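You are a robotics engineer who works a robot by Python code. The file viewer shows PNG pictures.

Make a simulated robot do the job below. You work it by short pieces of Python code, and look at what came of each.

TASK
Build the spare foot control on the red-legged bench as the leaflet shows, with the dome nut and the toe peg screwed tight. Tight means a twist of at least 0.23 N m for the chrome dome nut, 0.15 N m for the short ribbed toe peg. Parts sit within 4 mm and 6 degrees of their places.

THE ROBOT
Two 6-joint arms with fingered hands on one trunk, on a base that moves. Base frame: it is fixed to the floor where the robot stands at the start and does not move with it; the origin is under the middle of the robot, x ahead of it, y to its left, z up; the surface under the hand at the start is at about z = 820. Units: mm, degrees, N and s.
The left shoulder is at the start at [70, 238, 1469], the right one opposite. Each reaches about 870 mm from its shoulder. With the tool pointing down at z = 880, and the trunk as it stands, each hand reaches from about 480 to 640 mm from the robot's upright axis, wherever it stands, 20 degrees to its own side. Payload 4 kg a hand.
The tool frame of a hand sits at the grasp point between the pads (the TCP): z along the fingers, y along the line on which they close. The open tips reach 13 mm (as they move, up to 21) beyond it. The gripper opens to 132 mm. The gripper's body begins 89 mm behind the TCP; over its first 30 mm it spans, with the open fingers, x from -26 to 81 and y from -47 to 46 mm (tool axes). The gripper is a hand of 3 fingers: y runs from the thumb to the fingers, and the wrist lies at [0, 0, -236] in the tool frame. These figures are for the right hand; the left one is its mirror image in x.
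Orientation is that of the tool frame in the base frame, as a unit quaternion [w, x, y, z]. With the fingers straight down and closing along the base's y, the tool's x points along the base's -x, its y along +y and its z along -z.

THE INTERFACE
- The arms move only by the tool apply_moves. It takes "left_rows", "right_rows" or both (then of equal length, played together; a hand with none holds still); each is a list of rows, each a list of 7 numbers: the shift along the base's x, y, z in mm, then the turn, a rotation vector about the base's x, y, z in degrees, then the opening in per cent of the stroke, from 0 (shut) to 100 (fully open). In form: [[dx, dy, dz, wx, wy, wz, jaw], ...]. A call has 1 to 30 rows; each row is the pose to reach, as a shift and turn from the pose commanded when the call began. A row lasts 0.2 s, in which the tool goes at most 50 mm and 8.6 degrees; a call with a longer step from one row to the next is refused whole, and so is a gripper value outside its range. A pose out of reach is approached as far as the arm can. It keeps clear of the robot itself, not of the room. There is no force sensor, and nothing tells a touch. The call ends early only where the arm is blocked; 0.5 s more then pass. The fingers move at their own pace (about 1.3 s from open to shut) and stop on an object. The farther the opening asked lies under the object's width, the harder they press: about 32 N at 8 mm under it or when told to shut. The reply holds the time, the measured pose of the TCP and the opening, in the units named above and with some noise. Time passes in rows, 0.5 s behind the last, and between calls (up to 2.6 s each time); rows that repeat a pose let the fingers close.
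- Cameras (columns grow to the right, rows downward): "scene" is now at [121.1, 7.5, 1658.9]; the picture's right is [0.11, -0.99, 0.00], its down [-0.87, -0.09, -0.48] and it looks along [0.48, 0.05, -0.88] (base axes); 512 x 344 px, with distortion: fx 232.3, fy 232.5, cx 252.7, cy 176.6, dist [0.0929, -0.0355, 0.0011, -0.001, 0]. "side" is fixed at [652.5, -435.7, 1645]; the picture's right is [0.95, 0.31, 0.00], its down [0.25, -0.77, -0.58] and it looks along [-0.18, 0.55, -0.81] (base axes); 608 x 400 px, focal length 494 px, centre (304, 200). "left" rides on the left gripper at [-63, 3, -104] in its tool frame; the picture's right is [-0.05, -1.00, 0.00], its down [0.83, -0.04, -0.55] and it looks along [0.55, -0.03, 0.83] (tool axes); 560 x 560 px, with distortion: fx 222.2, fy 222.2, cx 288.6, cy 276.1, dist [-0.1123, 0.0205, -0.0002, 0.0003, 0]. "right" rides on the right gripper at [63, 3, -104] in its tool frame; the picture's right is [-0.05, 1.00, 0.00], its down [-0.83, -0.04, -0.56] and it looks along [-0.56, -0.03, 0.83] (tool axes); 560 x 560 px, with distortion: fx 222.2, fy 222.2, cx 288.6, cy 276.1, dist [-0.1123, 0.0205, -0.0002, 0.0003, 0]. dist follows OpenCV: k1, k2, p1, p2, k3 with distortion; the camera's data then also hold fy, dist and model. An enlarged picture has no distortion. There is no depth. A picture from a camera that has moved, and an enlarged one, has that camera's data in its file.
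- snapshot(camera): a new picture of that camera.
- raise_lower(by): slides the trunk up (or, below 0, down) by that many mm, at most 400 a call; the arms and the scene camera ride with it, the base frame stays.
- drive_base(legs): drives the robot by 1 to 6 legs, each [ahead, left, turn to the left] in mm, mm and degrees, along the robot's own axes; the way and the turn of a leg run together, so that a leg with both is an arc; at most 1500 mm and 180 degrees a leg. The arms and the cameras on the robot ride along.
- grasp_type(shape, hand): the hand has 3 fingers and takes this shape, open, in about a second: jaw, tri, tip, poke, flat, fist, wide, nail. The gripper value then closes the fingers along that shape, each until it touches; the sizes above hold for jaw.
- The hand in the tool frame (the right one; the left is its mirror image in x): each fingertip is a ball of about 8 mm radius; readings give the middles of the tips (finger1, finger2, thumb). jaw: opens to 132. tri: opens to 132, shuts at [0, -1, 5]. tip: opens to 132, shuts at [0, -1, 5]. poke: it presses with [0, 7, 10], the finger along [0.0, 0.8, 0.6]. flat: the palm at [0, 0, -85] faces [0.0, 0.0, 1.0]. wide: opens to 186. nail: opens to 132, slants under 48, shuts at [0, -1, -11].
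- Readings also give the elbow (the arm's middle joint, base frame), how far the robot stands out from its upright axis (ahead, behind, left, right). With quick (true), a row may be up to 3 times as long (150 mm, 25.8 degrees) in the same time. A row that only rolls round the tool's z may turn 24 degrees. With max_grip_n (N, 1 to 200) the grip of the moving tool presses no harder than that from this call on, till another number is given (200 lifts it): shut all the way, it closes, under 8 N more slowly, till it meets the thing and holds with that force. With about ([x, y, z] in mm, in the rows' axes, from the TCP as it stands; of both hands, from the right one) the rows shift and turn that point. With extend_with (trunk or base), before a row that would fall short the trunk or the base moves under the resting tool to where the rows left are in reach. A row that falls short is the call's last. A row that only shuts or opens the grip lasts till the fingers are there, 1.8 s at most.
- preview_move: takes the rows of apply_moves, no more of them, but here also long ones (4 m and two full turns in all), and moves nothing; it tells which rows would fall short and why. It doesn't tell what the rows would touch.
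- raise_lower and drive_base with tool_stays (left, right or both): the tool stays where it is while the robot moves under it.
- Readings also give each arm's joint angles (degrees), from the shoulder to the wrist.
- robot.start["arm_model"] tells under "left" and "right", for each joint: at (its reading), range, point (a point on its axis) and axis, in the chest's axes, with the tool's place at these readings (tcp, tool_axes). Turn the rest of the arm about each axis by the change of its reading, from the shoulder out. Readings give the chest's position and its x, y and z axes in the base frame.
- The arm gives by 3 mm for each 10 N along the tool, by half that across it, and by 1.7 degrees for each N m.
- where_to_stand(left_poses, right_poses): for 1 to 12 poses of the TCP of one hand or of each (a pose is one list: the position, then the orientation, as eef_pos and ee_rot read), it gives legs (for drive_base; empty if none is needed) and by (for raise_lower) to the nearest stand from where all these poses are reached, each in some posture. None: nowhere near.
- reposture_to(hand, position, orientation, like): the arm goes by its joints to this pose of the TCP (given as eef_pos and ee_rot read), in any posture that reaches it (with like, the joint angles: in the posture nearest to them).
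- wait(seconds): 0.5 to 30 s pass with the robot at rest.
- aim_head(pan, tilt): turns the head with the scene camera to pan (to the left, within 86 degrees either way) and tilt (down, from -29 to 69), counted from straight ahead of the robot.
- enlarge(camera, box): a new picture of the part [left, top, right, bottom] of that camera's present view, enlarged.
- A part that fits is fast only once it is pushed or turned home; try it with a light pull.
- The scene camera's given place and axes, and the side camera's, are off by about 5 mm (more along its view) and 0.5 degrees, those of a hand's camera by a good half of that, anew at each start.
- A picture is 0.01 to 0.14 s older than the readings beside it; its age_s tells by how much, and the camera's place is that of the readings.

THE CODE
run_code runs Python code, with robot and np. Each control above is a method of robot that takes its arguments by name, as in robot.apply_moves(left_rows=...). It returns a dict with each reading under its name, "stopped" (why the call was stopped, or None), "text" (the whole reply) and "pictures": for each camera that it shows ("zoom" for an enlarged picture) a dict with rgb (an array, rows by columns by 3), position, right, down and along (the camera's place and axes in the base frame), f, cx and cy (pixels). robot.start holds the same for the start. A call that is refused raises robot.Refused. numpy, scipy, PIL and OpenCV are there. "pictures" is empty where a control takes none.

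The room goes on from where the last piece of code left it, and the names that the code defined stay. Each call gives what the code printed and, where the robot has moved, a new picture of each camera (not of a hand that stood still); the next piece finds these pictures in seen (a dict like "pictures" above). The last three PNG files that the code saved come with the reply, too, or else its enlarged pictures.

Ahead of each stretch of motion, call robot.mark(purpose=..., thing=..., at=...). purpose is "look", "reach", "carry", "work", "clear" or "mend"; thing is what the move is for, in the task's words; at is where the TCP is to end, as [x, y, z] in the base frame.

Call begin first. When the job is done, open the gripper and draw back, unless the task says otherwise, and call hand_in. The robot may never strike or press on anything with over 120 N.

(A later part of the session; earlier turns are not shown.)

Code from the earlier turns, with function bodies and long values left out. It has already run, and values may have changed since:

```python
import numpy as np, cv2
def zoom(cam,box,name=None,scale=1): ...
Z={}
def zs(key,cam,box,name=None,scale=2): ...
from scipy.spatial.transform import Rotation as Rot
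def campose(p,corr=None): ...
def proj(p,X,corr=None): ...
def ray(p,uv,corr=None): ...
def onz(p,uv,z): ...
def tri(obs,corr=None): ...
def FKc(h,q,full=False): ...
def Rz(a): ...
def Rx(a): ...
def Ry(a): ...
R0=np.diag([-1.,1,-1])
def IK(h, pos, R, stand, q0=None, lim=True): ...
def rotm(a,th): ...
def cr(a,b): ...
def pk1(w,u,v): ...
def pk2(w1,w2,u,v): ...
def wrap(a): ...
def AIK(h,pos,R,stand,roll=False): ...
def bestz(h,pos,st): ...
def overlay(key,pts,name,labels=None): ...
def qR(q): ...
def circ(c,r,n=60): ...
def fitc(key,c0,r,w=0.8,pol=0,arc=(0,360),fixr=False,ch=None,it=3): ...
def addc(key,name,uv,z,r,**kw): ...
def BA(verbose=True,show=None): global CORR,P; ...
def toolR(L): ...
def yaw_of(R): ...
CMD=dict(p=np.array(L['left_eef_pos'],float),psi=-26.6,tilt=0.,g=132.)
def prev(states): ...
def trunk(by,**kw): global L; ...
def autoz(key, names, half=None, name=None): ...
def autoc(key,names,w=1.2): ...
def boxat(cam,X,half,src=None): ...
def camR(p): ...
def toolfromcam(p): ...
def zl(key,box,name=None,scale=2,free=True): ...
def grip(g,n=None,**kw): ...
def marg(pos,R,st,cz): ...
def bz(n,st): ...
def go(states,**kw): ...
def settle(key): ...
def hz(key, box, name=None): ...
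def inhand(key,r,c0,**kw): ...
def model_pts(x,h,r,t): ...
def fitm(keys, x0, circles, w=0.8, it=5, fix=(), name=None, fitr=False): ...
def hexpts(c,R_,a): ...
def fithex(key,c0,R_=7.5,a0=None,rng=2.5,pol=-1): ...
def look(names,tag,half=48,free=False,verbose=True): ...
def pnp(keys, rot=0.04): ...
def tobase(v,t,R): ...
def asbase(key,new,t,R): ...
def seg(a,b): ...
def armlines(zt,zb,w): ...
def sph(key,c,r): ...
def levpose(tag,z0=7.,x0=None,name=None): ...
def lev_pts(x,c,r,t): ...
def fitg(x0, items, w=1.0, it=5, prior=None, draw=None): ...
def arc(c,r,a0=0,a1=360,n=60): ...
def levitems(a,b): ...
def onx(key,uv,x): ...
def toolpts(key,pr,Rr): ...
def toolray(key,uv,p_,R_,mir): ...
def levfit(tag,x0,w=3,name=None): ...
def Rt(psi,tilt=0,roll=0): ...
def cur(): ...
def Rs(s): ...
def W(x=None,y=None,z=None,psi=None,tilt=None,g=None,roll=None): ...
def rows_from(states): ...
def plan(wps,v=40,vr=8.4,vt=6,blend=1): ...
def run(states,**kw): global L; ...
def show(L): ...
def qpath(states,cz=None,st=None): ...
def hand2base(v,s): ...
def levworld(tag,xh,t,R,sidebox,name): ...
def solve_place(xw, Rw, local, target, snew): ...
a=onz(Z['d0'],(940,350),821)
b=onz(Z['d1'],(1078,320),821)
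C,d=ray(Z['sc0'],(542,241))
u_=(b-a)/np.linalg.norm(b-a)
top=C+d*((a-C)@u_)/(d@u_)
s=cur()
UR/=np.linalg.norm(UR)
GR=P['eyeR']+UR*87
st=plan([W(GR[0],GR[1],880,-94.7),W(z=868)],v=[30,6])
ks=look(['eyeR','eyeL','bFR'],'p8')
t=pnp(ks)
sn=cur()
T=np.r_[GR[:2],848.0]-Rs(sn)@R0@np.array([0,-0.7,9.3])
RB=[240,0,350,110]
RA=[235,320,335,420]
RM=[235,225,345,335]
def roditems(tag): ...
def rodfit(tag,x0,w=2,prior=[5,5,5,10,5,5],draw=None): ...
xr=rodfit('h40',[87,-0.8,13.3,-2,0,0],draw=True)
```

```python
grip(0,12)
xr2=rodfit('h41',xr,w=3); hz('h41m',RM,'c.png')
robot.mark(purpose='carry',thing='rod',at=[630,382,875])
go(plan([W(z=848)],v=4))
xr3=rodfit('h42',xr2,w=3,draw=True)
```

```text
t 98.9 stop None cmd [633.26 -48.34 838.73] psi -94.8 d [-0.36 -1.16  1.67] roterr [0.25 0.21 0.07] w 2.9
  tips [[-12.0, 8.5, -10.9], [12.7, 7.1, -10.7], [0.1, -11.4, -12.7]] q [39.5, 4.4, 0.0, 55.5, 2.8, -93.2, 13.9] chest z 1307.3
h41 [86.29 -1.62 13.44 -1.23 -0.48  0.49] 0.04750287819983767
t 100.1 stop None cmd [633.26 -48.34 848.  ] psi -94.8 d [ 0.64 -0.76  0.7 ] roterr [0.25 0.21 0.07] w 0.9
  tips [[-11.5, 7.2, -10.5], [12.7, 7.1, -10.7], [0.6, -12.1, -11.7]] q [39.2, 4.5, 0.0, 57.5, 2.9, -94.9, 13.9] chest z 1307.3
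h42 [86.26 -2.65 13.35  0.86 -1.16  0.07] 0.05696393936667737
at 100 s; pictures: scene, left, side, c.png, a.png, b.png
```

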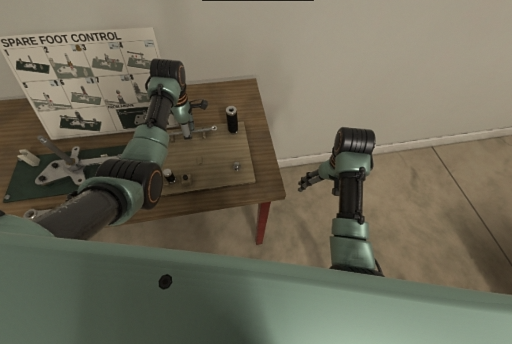

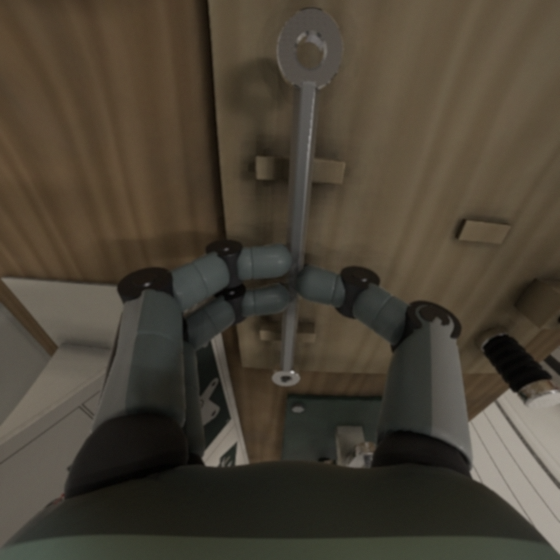

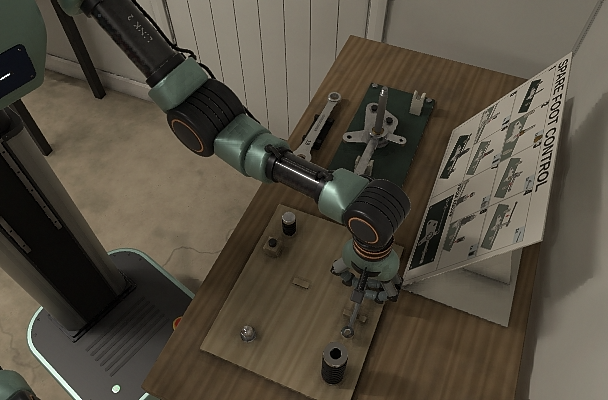

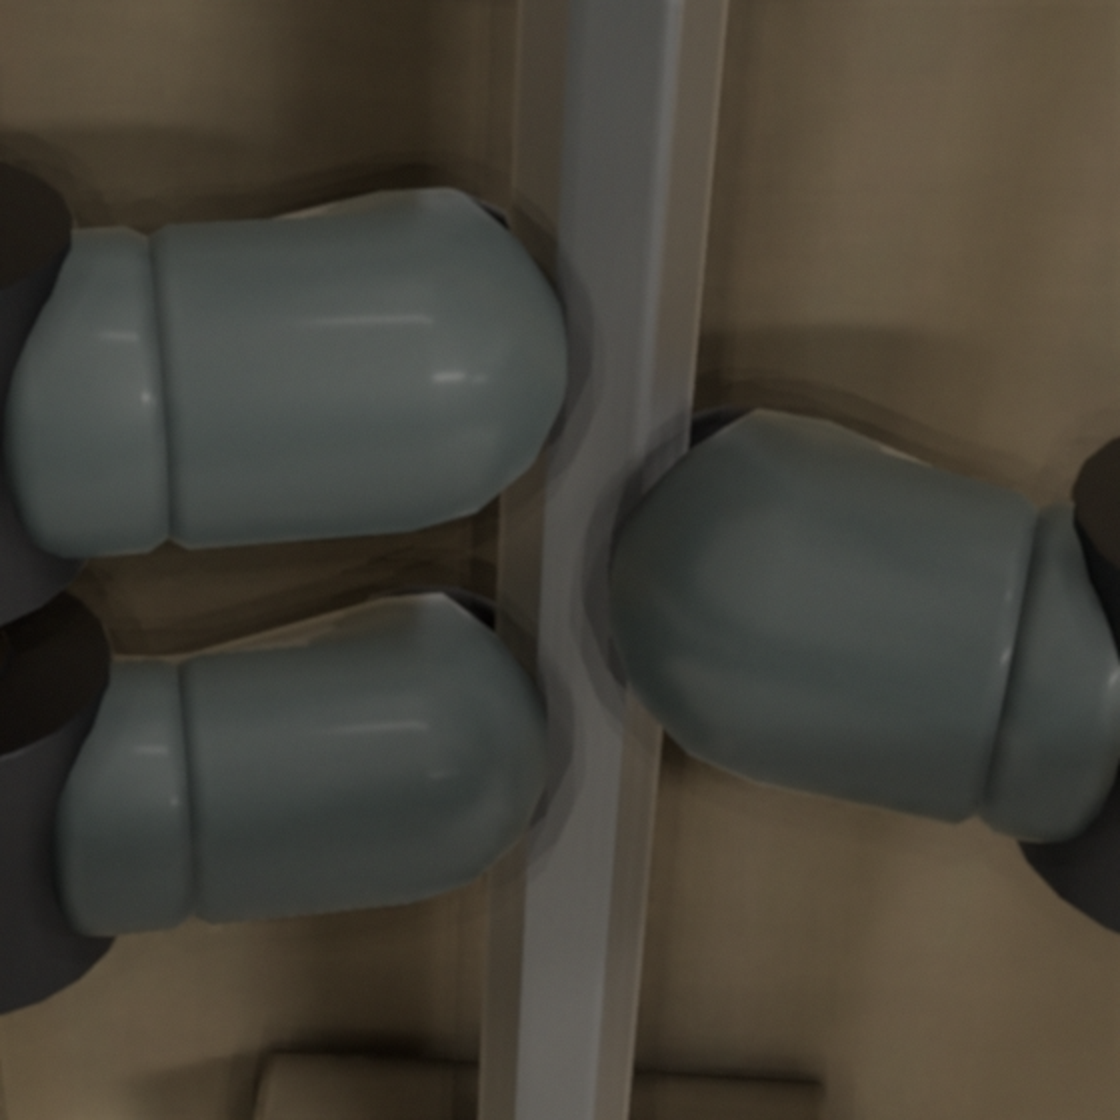

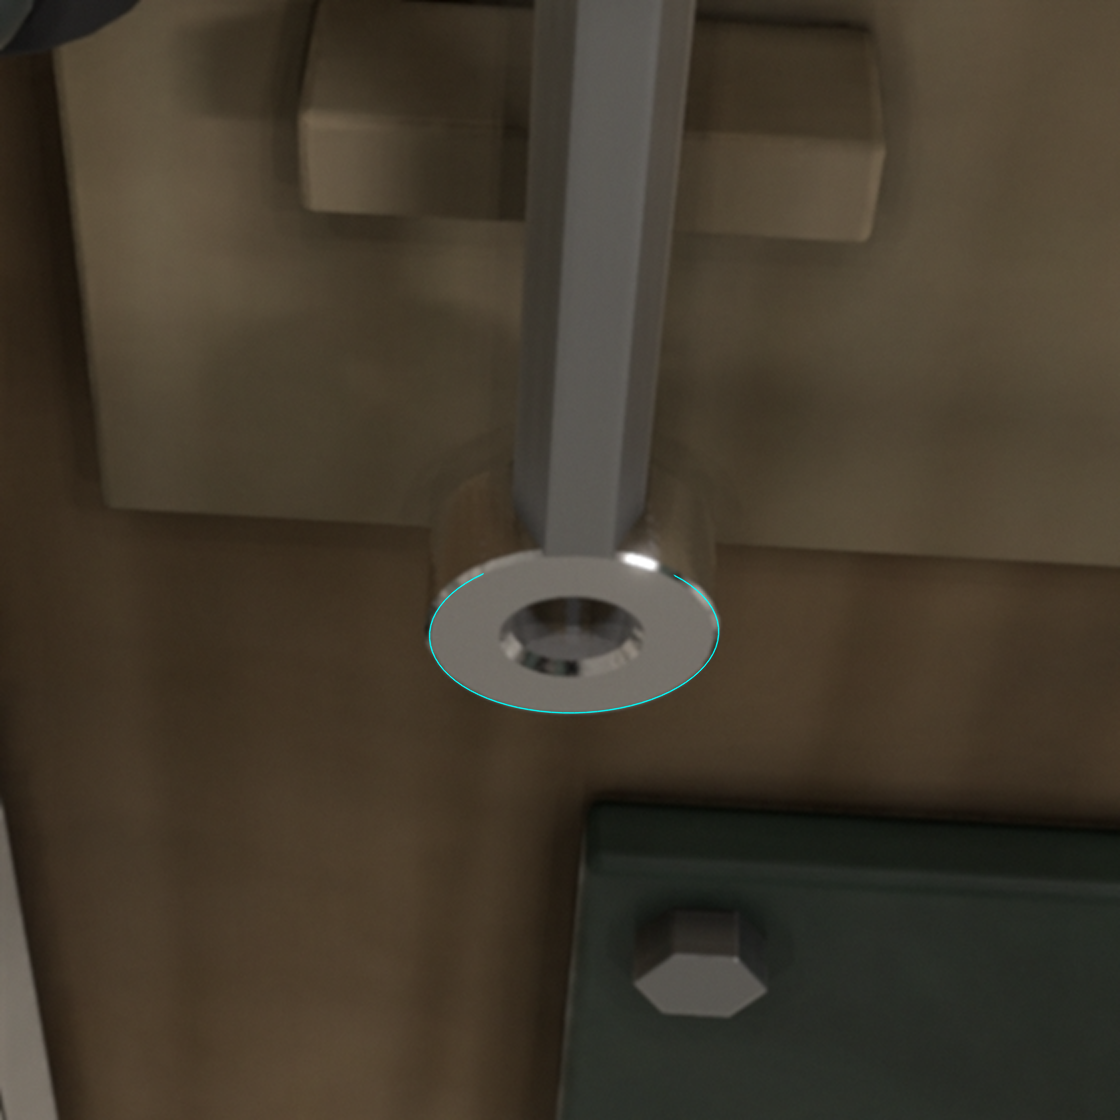

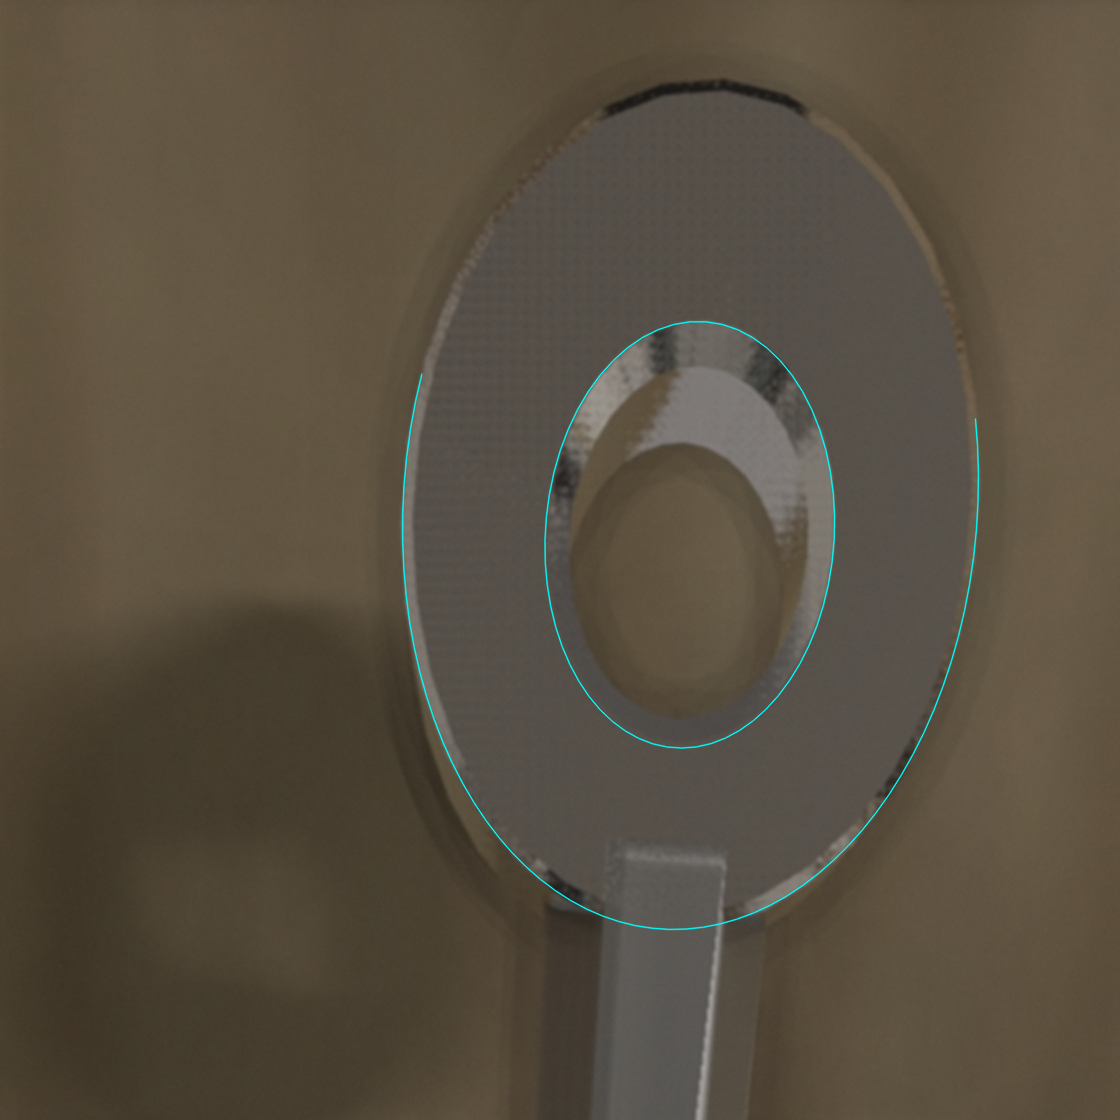

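```python
LH=np.array([621.7,295.4,874.9]); F2=np.mean([P[n] for n in ['f2a','f2b','f2c','f2d']],0); print(F2)
azr=np.degrees(np.arctan2(*(LH-F2)[1::-1])); print(azr)
sT=np.array([0,0,0,azr-0.1,0.8,0,2.0]); off=hand2base(xr3[:3],sT); T=LH-off; print(T)
st=plan([W(z=870),W(645,40,900),W(660,290,900,sT[3],0.8),W(656,335,898),W(T[0],T[1],892),W(z=885)],v=[12,25,32,25,14,4])
print(qpath(st)[[0,5,12,-1]]); go(st)
xr4=rodfit('h43',xr3,w=3,draw=True)
```

```text
[634.3  435.95 884.72]
-95.12343245929888
[632.67 381.19 862.86]
[[  39.83    4.77    0.     56.71    3.22  -94.84   13.67   20.16]
 [  37.94   15.33    0.     65.79   12.07 -102.61    9.84   12.39]
 [  35.67   39.15    0.     55.     30.55  -94.79   -5.42   20.21]
 [  34.57   49.53    0.     40.86   38.63  -86.11  -19.18   15.86]]
t 105.5 stop None cmd [632.67 381.19 885.  ] psi -95.2 d [-0.57 -0.19  0.9 ] roterr [ 0.36  0.15 -0.11] w 0.4
  tips [[-11.5, 7.2, -10.5], [12.7, 7.1, -10.7], [0.6, -12.1, -11.7]] q [31.4, 50.6, 0.0, 45.6, 40.8, -87.3, -16.9] chest z 1306.2
h43 [86.31 -2.68 12.54 -0.88 -0.7  -0.04] 0.049754946571294936
at 106 s; pictures: scene, left, side, a.png, b.png
```

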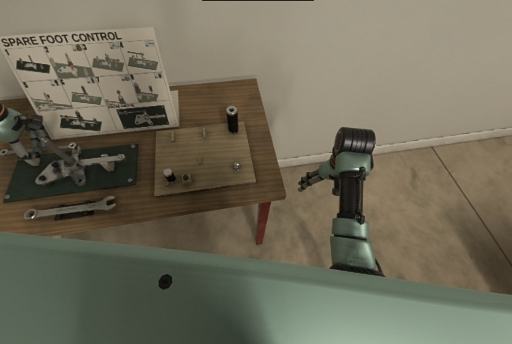

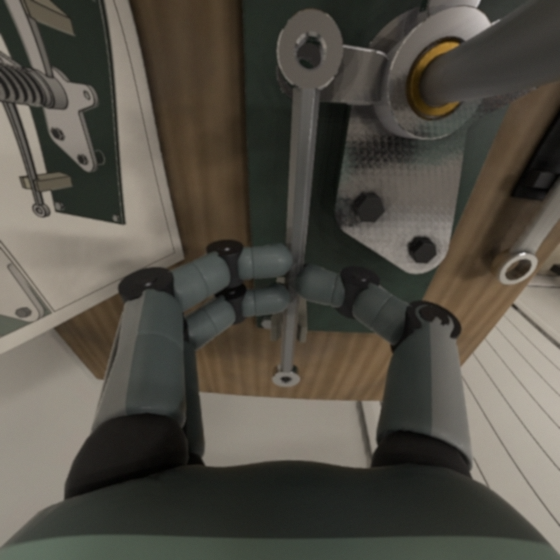

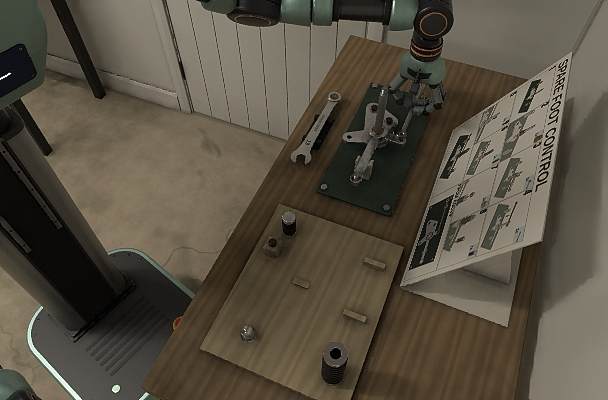

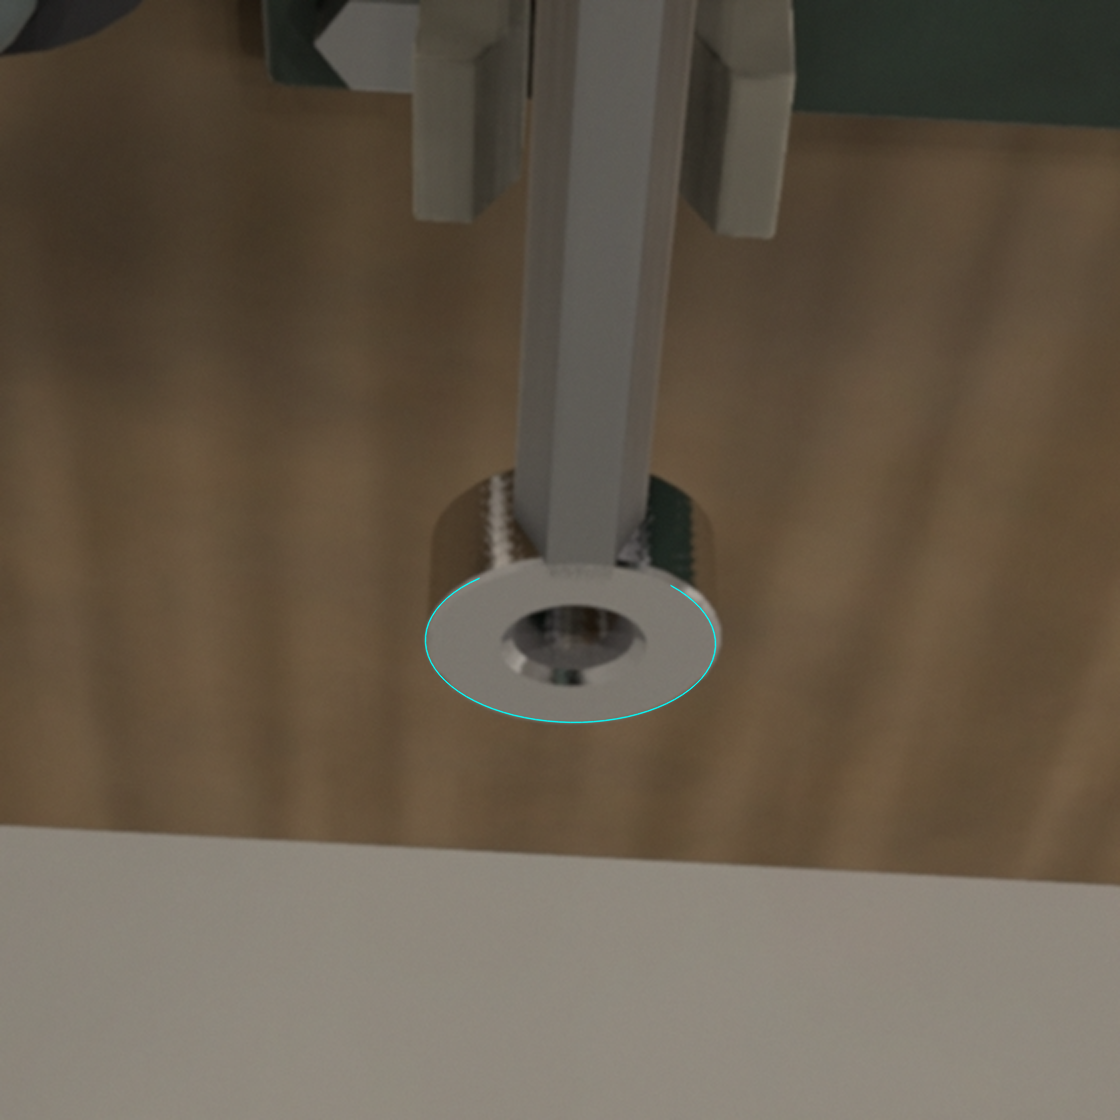

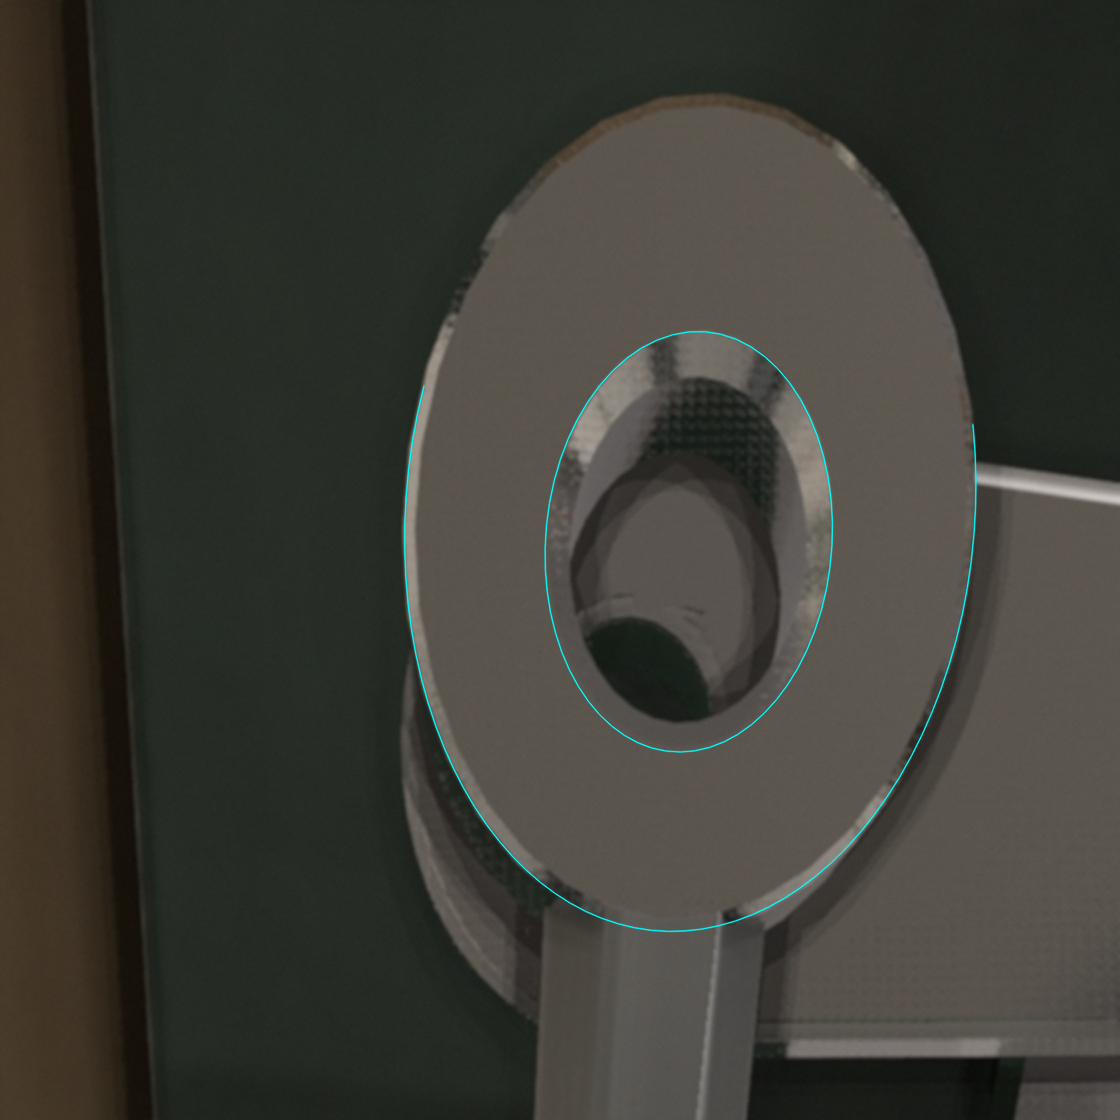

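```python
def nowpose():
    p=robot.snapshot(camera='left')['pictures']['left']; return toolfromcam(p)
def rodworld(tag,xh,t,R):
    asbase(tag+'a',tag+'A',t,R); asbase(tag+'b',tag+'B',t,R)
    Rw=R@R0@Rot.from_rotvec(np.radians(xh[3:])).as_matrix(); c=t+R@R0@xh[:3]
    print('eye top',c,'eye bottom',c+Rw@[0,0,-8],'far',c+Rw@[-180,0,0],'at fork',c+Rw@[-141,0,-8],'roll %.1f'%np.degrees(np.arcsin(Rw[2,1])))
    return c,Rw
R=nowpose(); t=CMD['p']+[0,0,0.7]
c,Rw=rodworld('h43',xr4,t,R)
print([onz(Z['h43A'],uv,884.7) for uv in [(413,217),(774,237),(415,55),(795,72)]],P['f2d'],P['f2b'])
c0=onz(Z['h43B'],(625,745),874.4); hc,rr,e=fitc('h43B',c0,4.25,arc=(180,290),fixr=True,pol=1,w=1.0); print('hole',hc,e)
overlay('h43B',[circ(hc,4.25),circ(hc*[1,1,0]+[0,0,874.6],11)],'a.png')
```

```text
eye top [621.71 295.31 896.56] eye bottom [621.88 295.34 888.56] far [638.24 474.55 897.65] at fork [634.82 435.75 889.42] roll 1.2
[array([648.02, 444.1 , 884.7 ]), array([623.41, 446.3 , 884.7 ]), array([646.46, 428.18, 884.7 ]), array([622.06, 429.98, 884.7 ])] [646.91 443.1  884.73] [622.86 444.74 884.72]
hole [623.44 296.09 874.4 ] 0.009820844312995415
at 106 s; pictures: a.png
```

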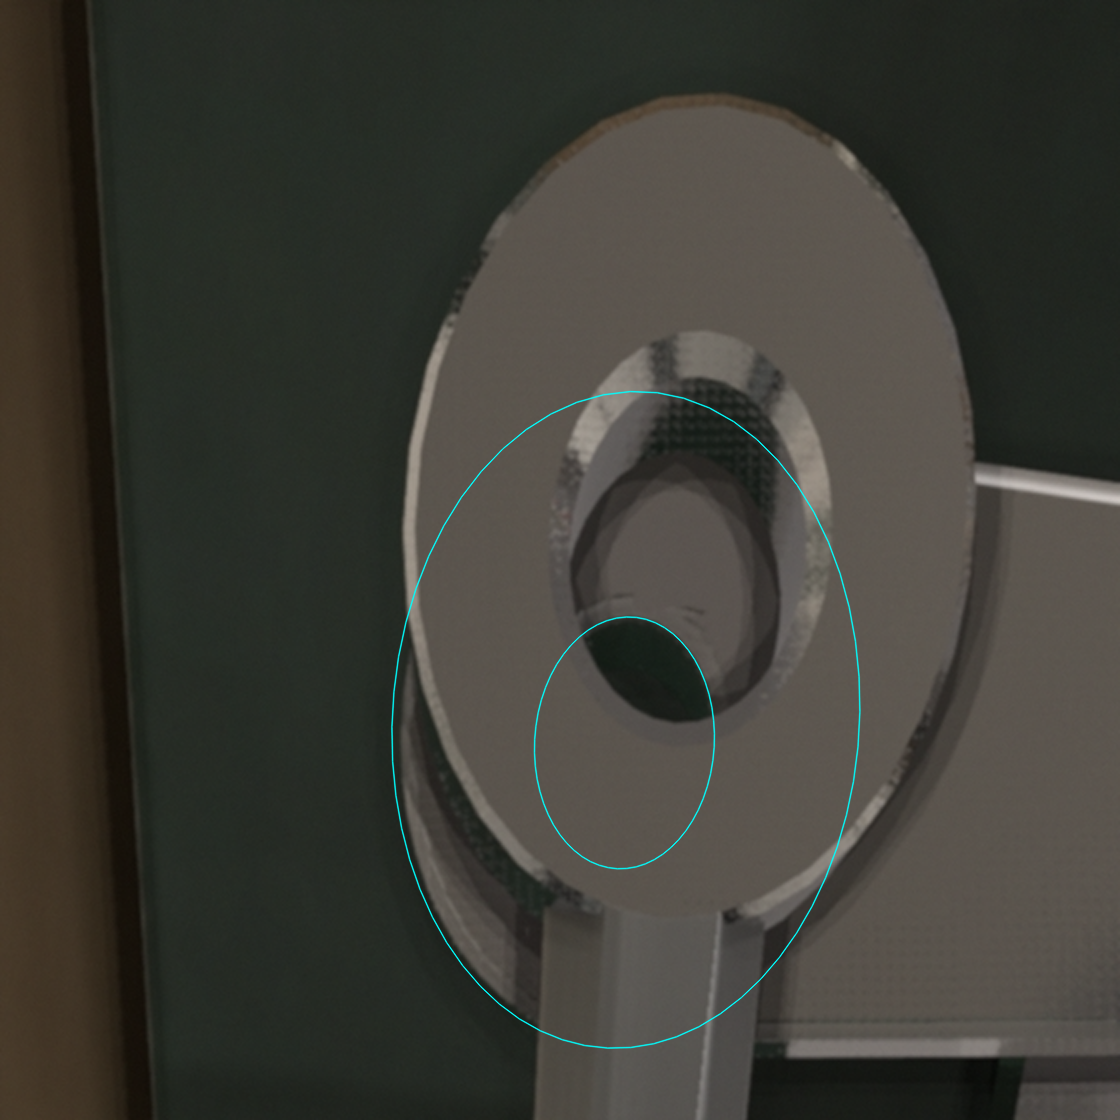

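```python
def move_point(pt,target,snew,t):
    Rn=Rs(snew)@Rs(cur()).T
    return CMD['p']+(np.array(target,float)-Rn@(pt-t))-t
sn=cur(); sn[3]+=0.6; sn[6]=1.3
T=move_point(c+Rw@[0,0,-8],[hc[0],hc[1],877.0],sn,t); print(T)
go(plan([W(T[0],T[1],882,sn[3],roll=1.3),W(z=T[2])],v=[2,3]))
xr5=rodfit('h44',xr4,w=2)
R=nowpose(); t=CMD['p']+[0,0,0.7]; c,Rw=rodworld('h44',xr5,t,R)
print([onz(Z['h44A'],uv,884.7) for uv in [(413,217)]])
overlay('h44B',[circ(hc,4.25)],'a.png'); overlay('h44A',[],'b.png')
```

```text
[633.28 382.05 873.4 ]
t 106.9 stop None cmd [633.28 382.05 873.4 ] psi -94.6 d [-0.48  0.55  0.9 ] roterr [ 0.15  0.11 -0.15] w 0.4
  tips [[-11.5, 7.2, -10.5], [12.7, 7.1, -10.7], [0.6, -12.1, -11.7]] q [34.4, 49.0, 0.0, 40.5, 38.0, -85.8, -18.7] chest z 1306.2
h44 [86.3  -2.52 12.45 -0.77 -0.62  0.09] 0.042771006003468184
eye top [623.36 296.08 885.08] eye bottom [623.45 296.12 877.08] far [637.92 475.49 886.04] at fork [634.86 436.66 877.83] roll 0.6
[array([645.86, 430.5 , 884.7 ])]
at 107 s; pictures: scene, left, side, a.png, b.png
```

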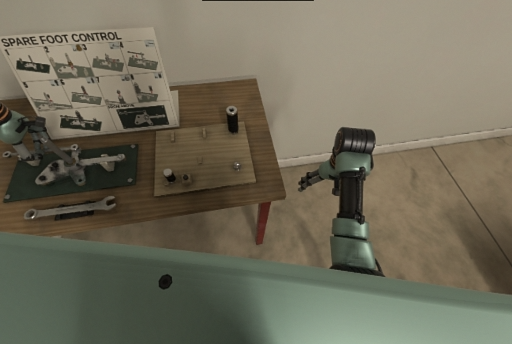

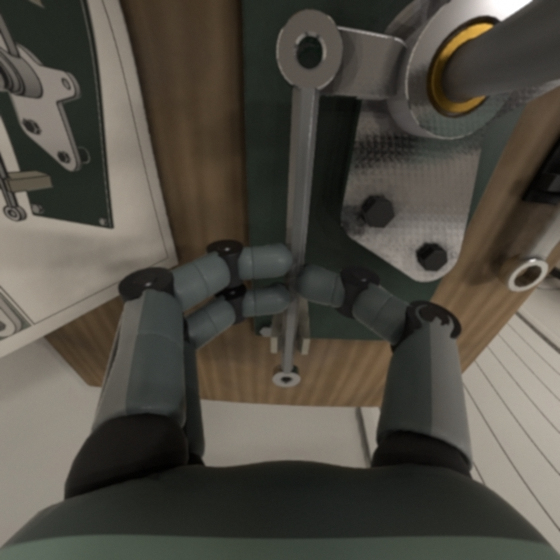

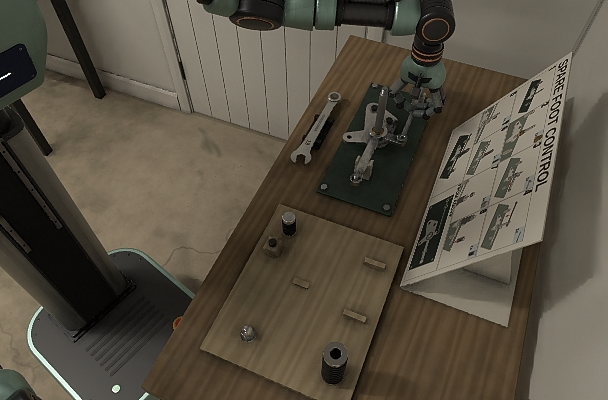

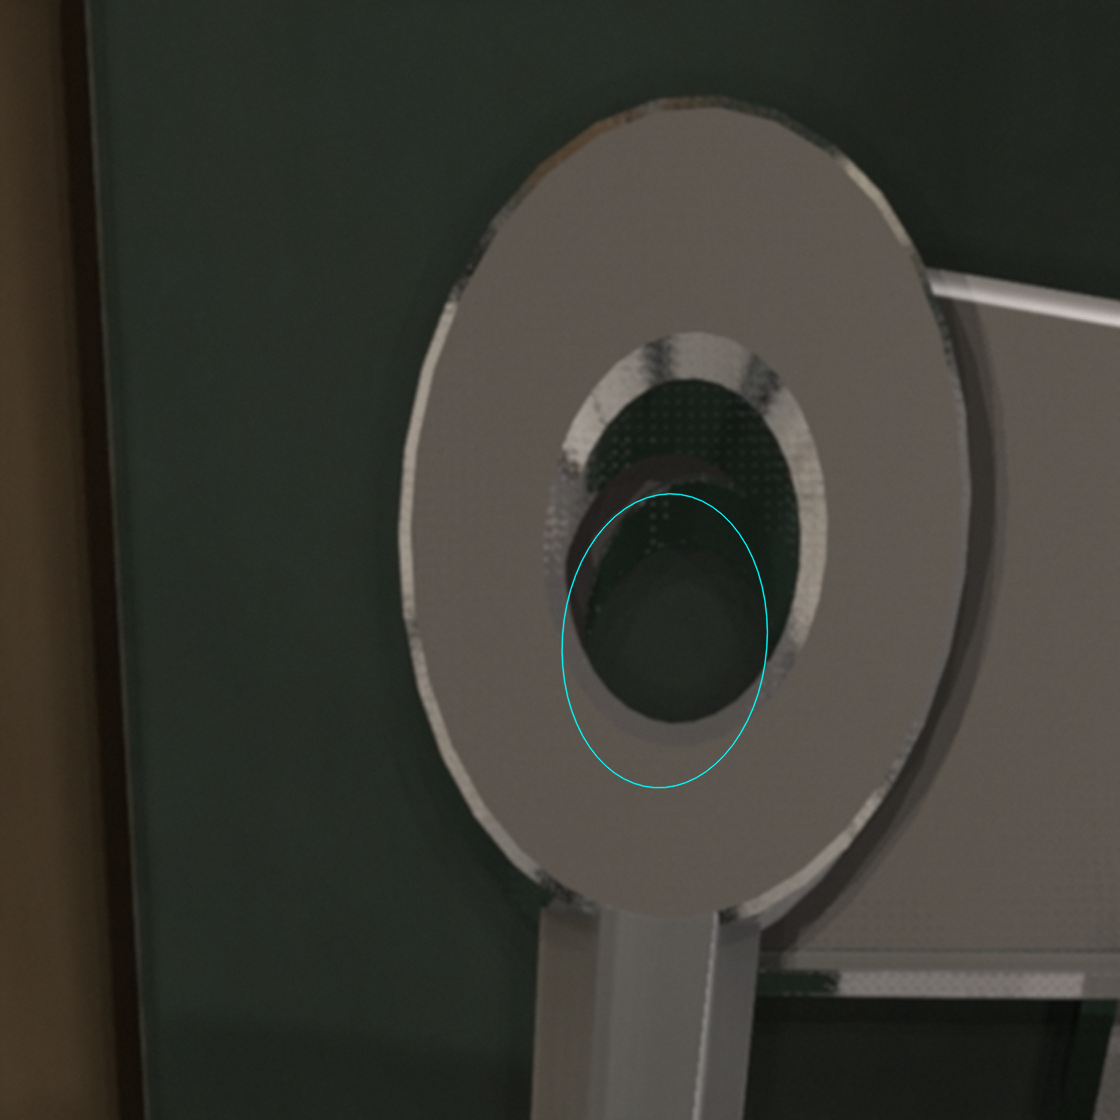

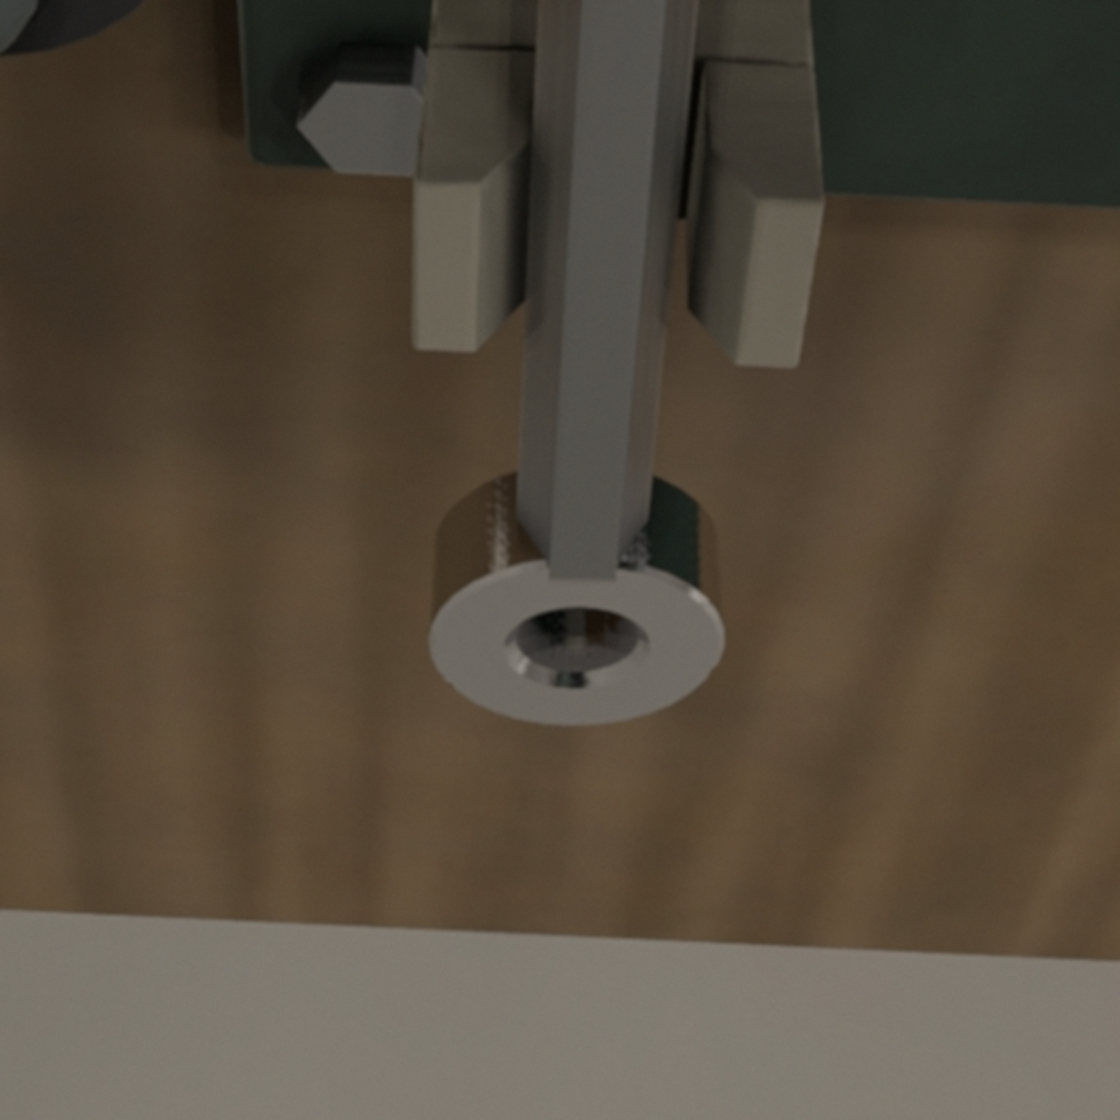

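```python
p_=CMD['p']
go(plan([W(p_[0]-0.9,p_[1]-0.25,p_[2]-1),W(z=p_[2]-2.8)],v=[1.2,1.2]))
xr6=rodfit('h45',xr5,w=2)
R=nowpose(); t=CMD['p']+[0,0,0.7]; c,Rw=rodworld('h45',xr6,t,R)
overlay('h45B',[c+arc([0,0,-8],4.25)@Rw.T],'a.png')
```

```text
t 107.9 stop None cmd [632.38 381.8  870.6 ] psi -94.6 d [-0.38 -0.1   1.  ] roterr [ 0.15  0.11 -0.15] w 0.3
  tips [[-11.5, 7.2, -10.5], [12.7, 7.1, -10.7], [0.6, -12.1, -11.7]] q [34.3, 48.8, 0.0, 40.2, 38.0, -85.4, -18.8] chest z 1306.2
h45 [86.16 -2.73 13.61  0.24 -1.22 -0.  ] 0.04117917125013597
eye top [622.23 295.99 883.5 ] eye bottom [622.47 295.92 875.5 ] far [637.12 475.37 882.46] at fork [634.13 436.44 874.69] roll 1.7
at 108 s; pictures: scene, side, a.png
```

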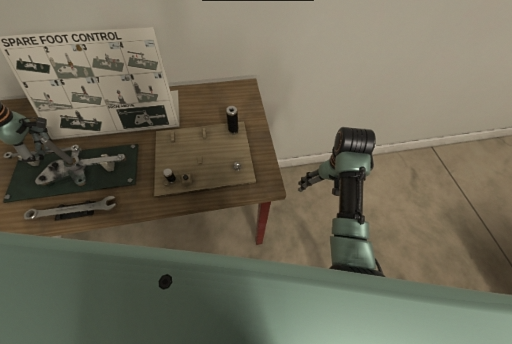

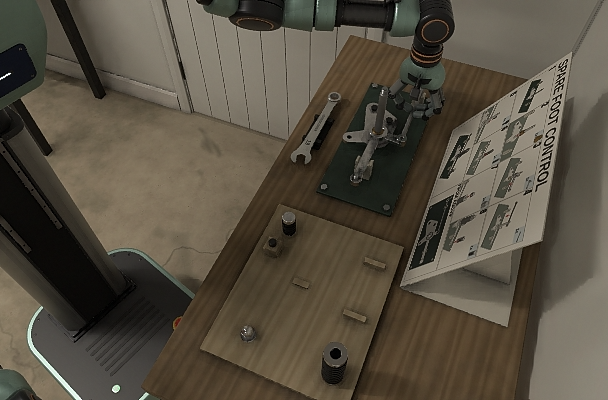

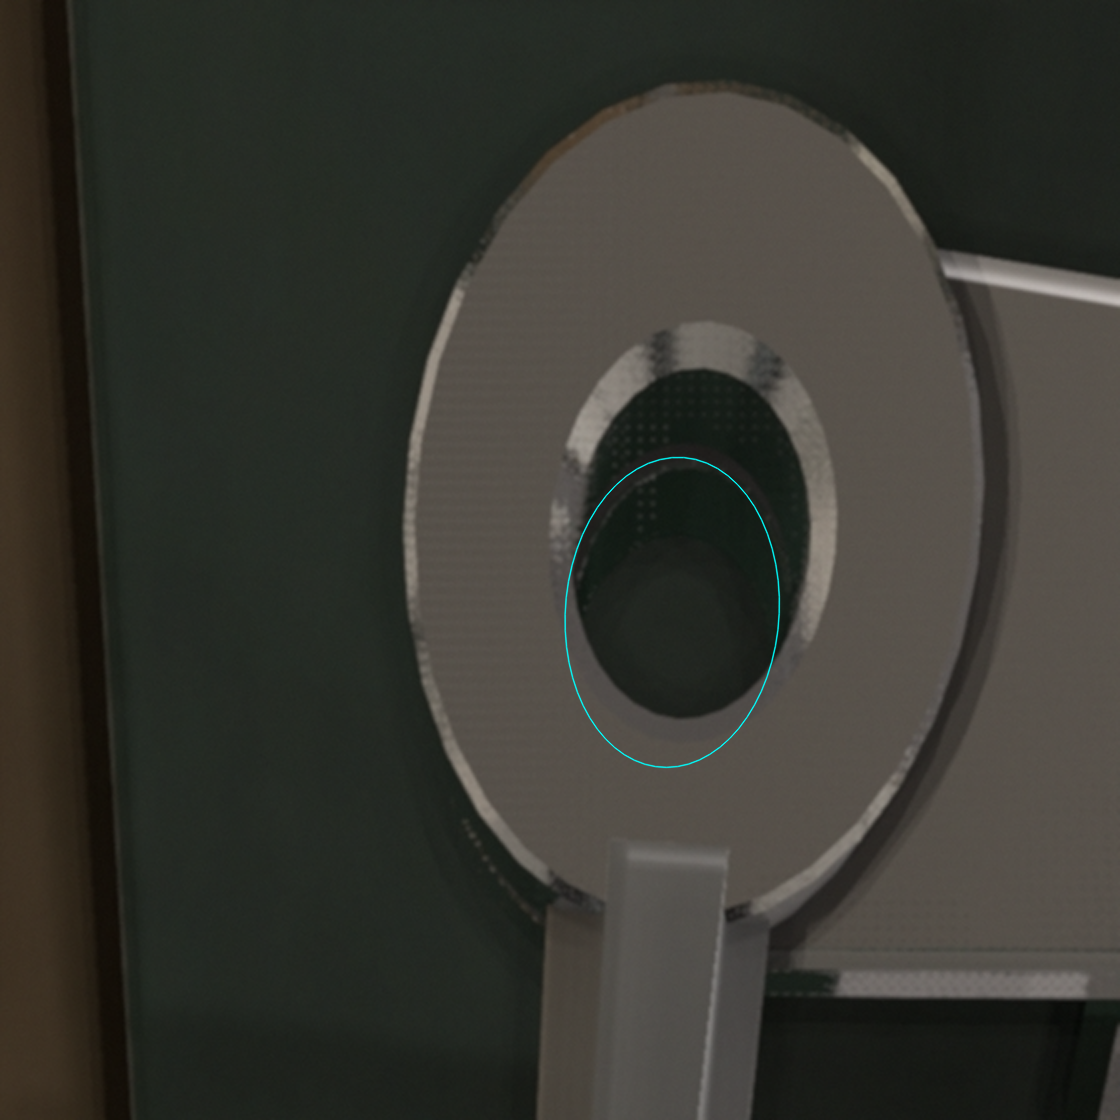

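```python
from PIL import Image
a=robot.snapshot(camera='left')['pictures']['left']['rgb']
b=robot.snapshot(camera='side')['pictures']['side']['rgb']
c=robot.snapshot(camera='scene')['pictures']['scene']['rgb']
Image.fromarray(a).save('a.png');Image.fromarray(b).resize((1216,800)).save('b.png');Image.fromarray(c).resize((1024,688)).save('c.png')
```

```text
at 108 s; pictures: a.png, b.png, c.png
```

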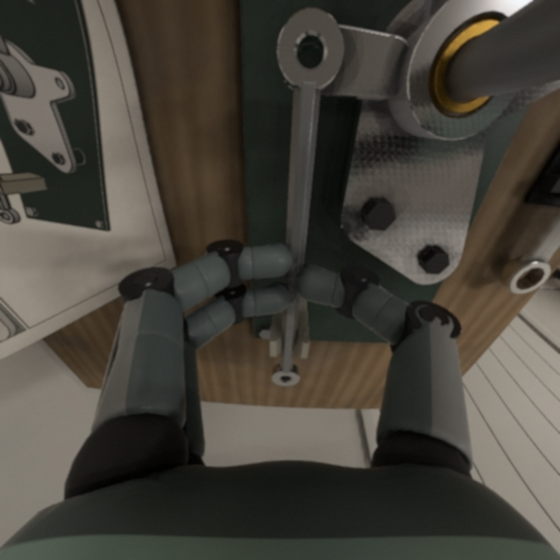

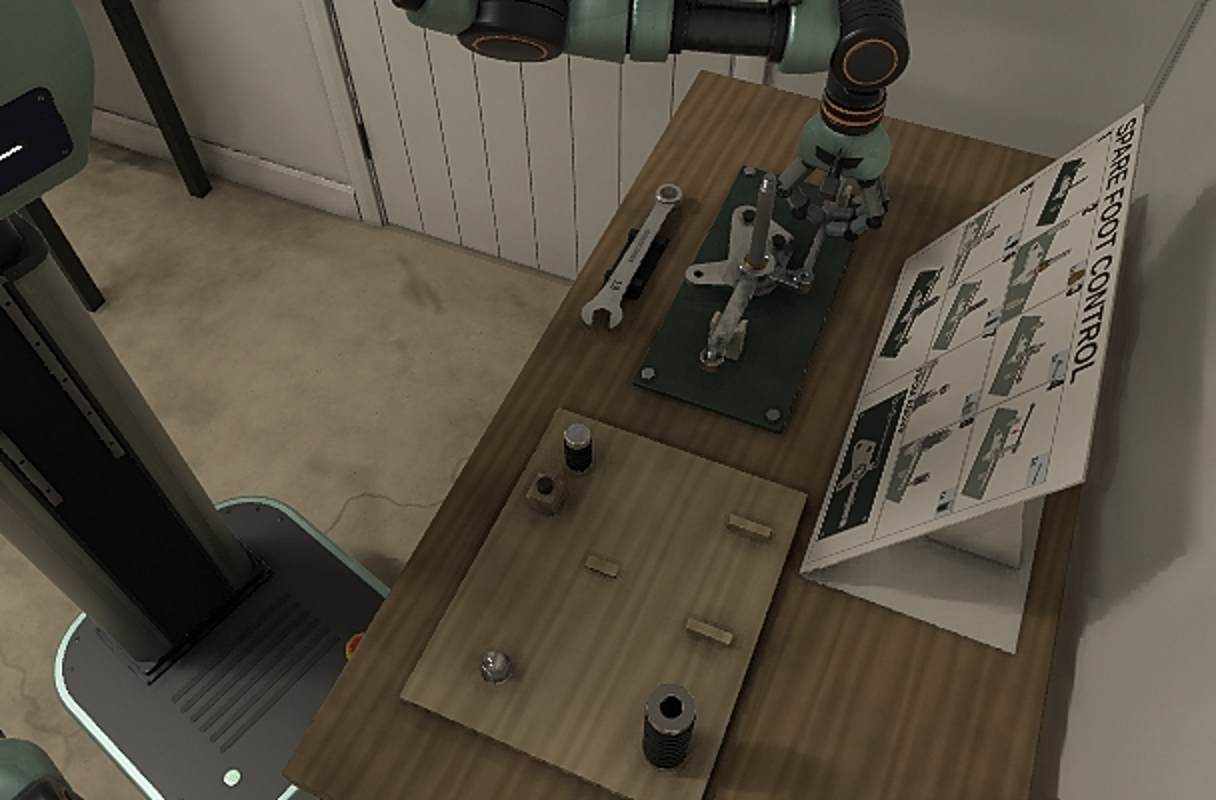

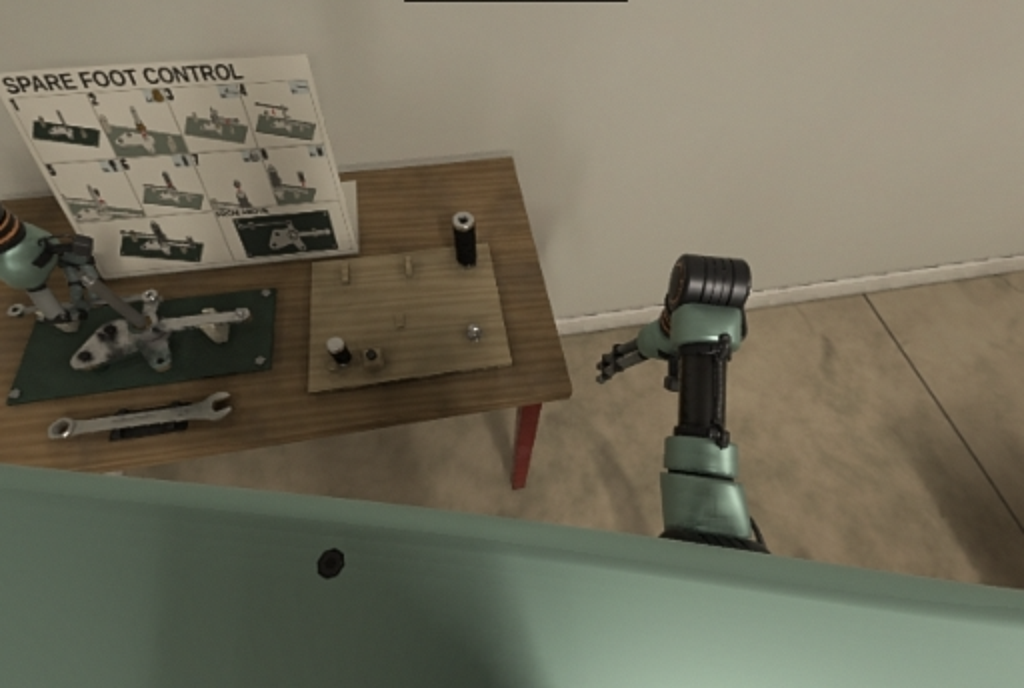

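```python
print([k for k in Z.keys()][-20:])
zl('rel0',RB,'a.png',free=False)
```

```text
['p8_bFR', 'h40a', 'h40b', 'h41a', 'h41b', 'h41m', 'h42a', 'h42b', 'h43a', 'h43b', 'h43A', 'h43B', 'h44a', 'h44b', 'h44A', 'h44B', 'h45a', 'h45b', 'h45A', 'h45B']
at 108 s; pictures: a.png
```

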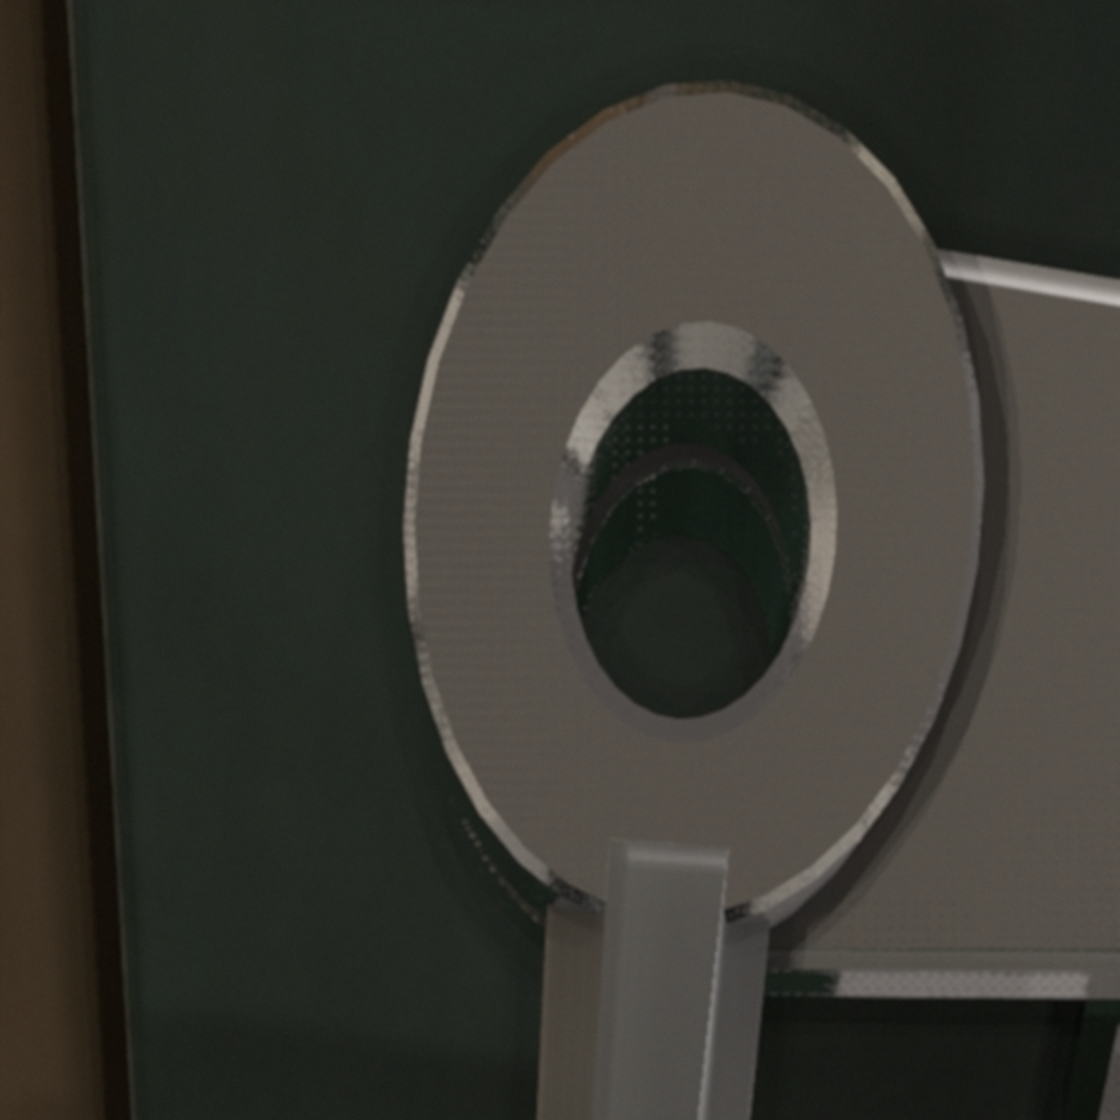

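```python
robot.mark(purpose='clear',thing='rod',at=[632,382,956])
grip(24)
zl('rel1',RB,'a.png',free=False)
```

```text
t 109.3 stop None cmd [632.38 381.8  870.6 ] psi -94.6 d [-0.38  1.3   0.7 ] roterr [ 0.15  0.11 -0.15] w 23.1
  tips [[-11.9, 20.1, -10.8], [12.2, 20.1, -10.1], [0.1, -22.5, -12.0]] q [34.1, 48.9, 0.0, 40.2, 38.1, -85.3, -18.8] chest z 1306.2
at 109 s; pictures: scene, left, side, a.png
```

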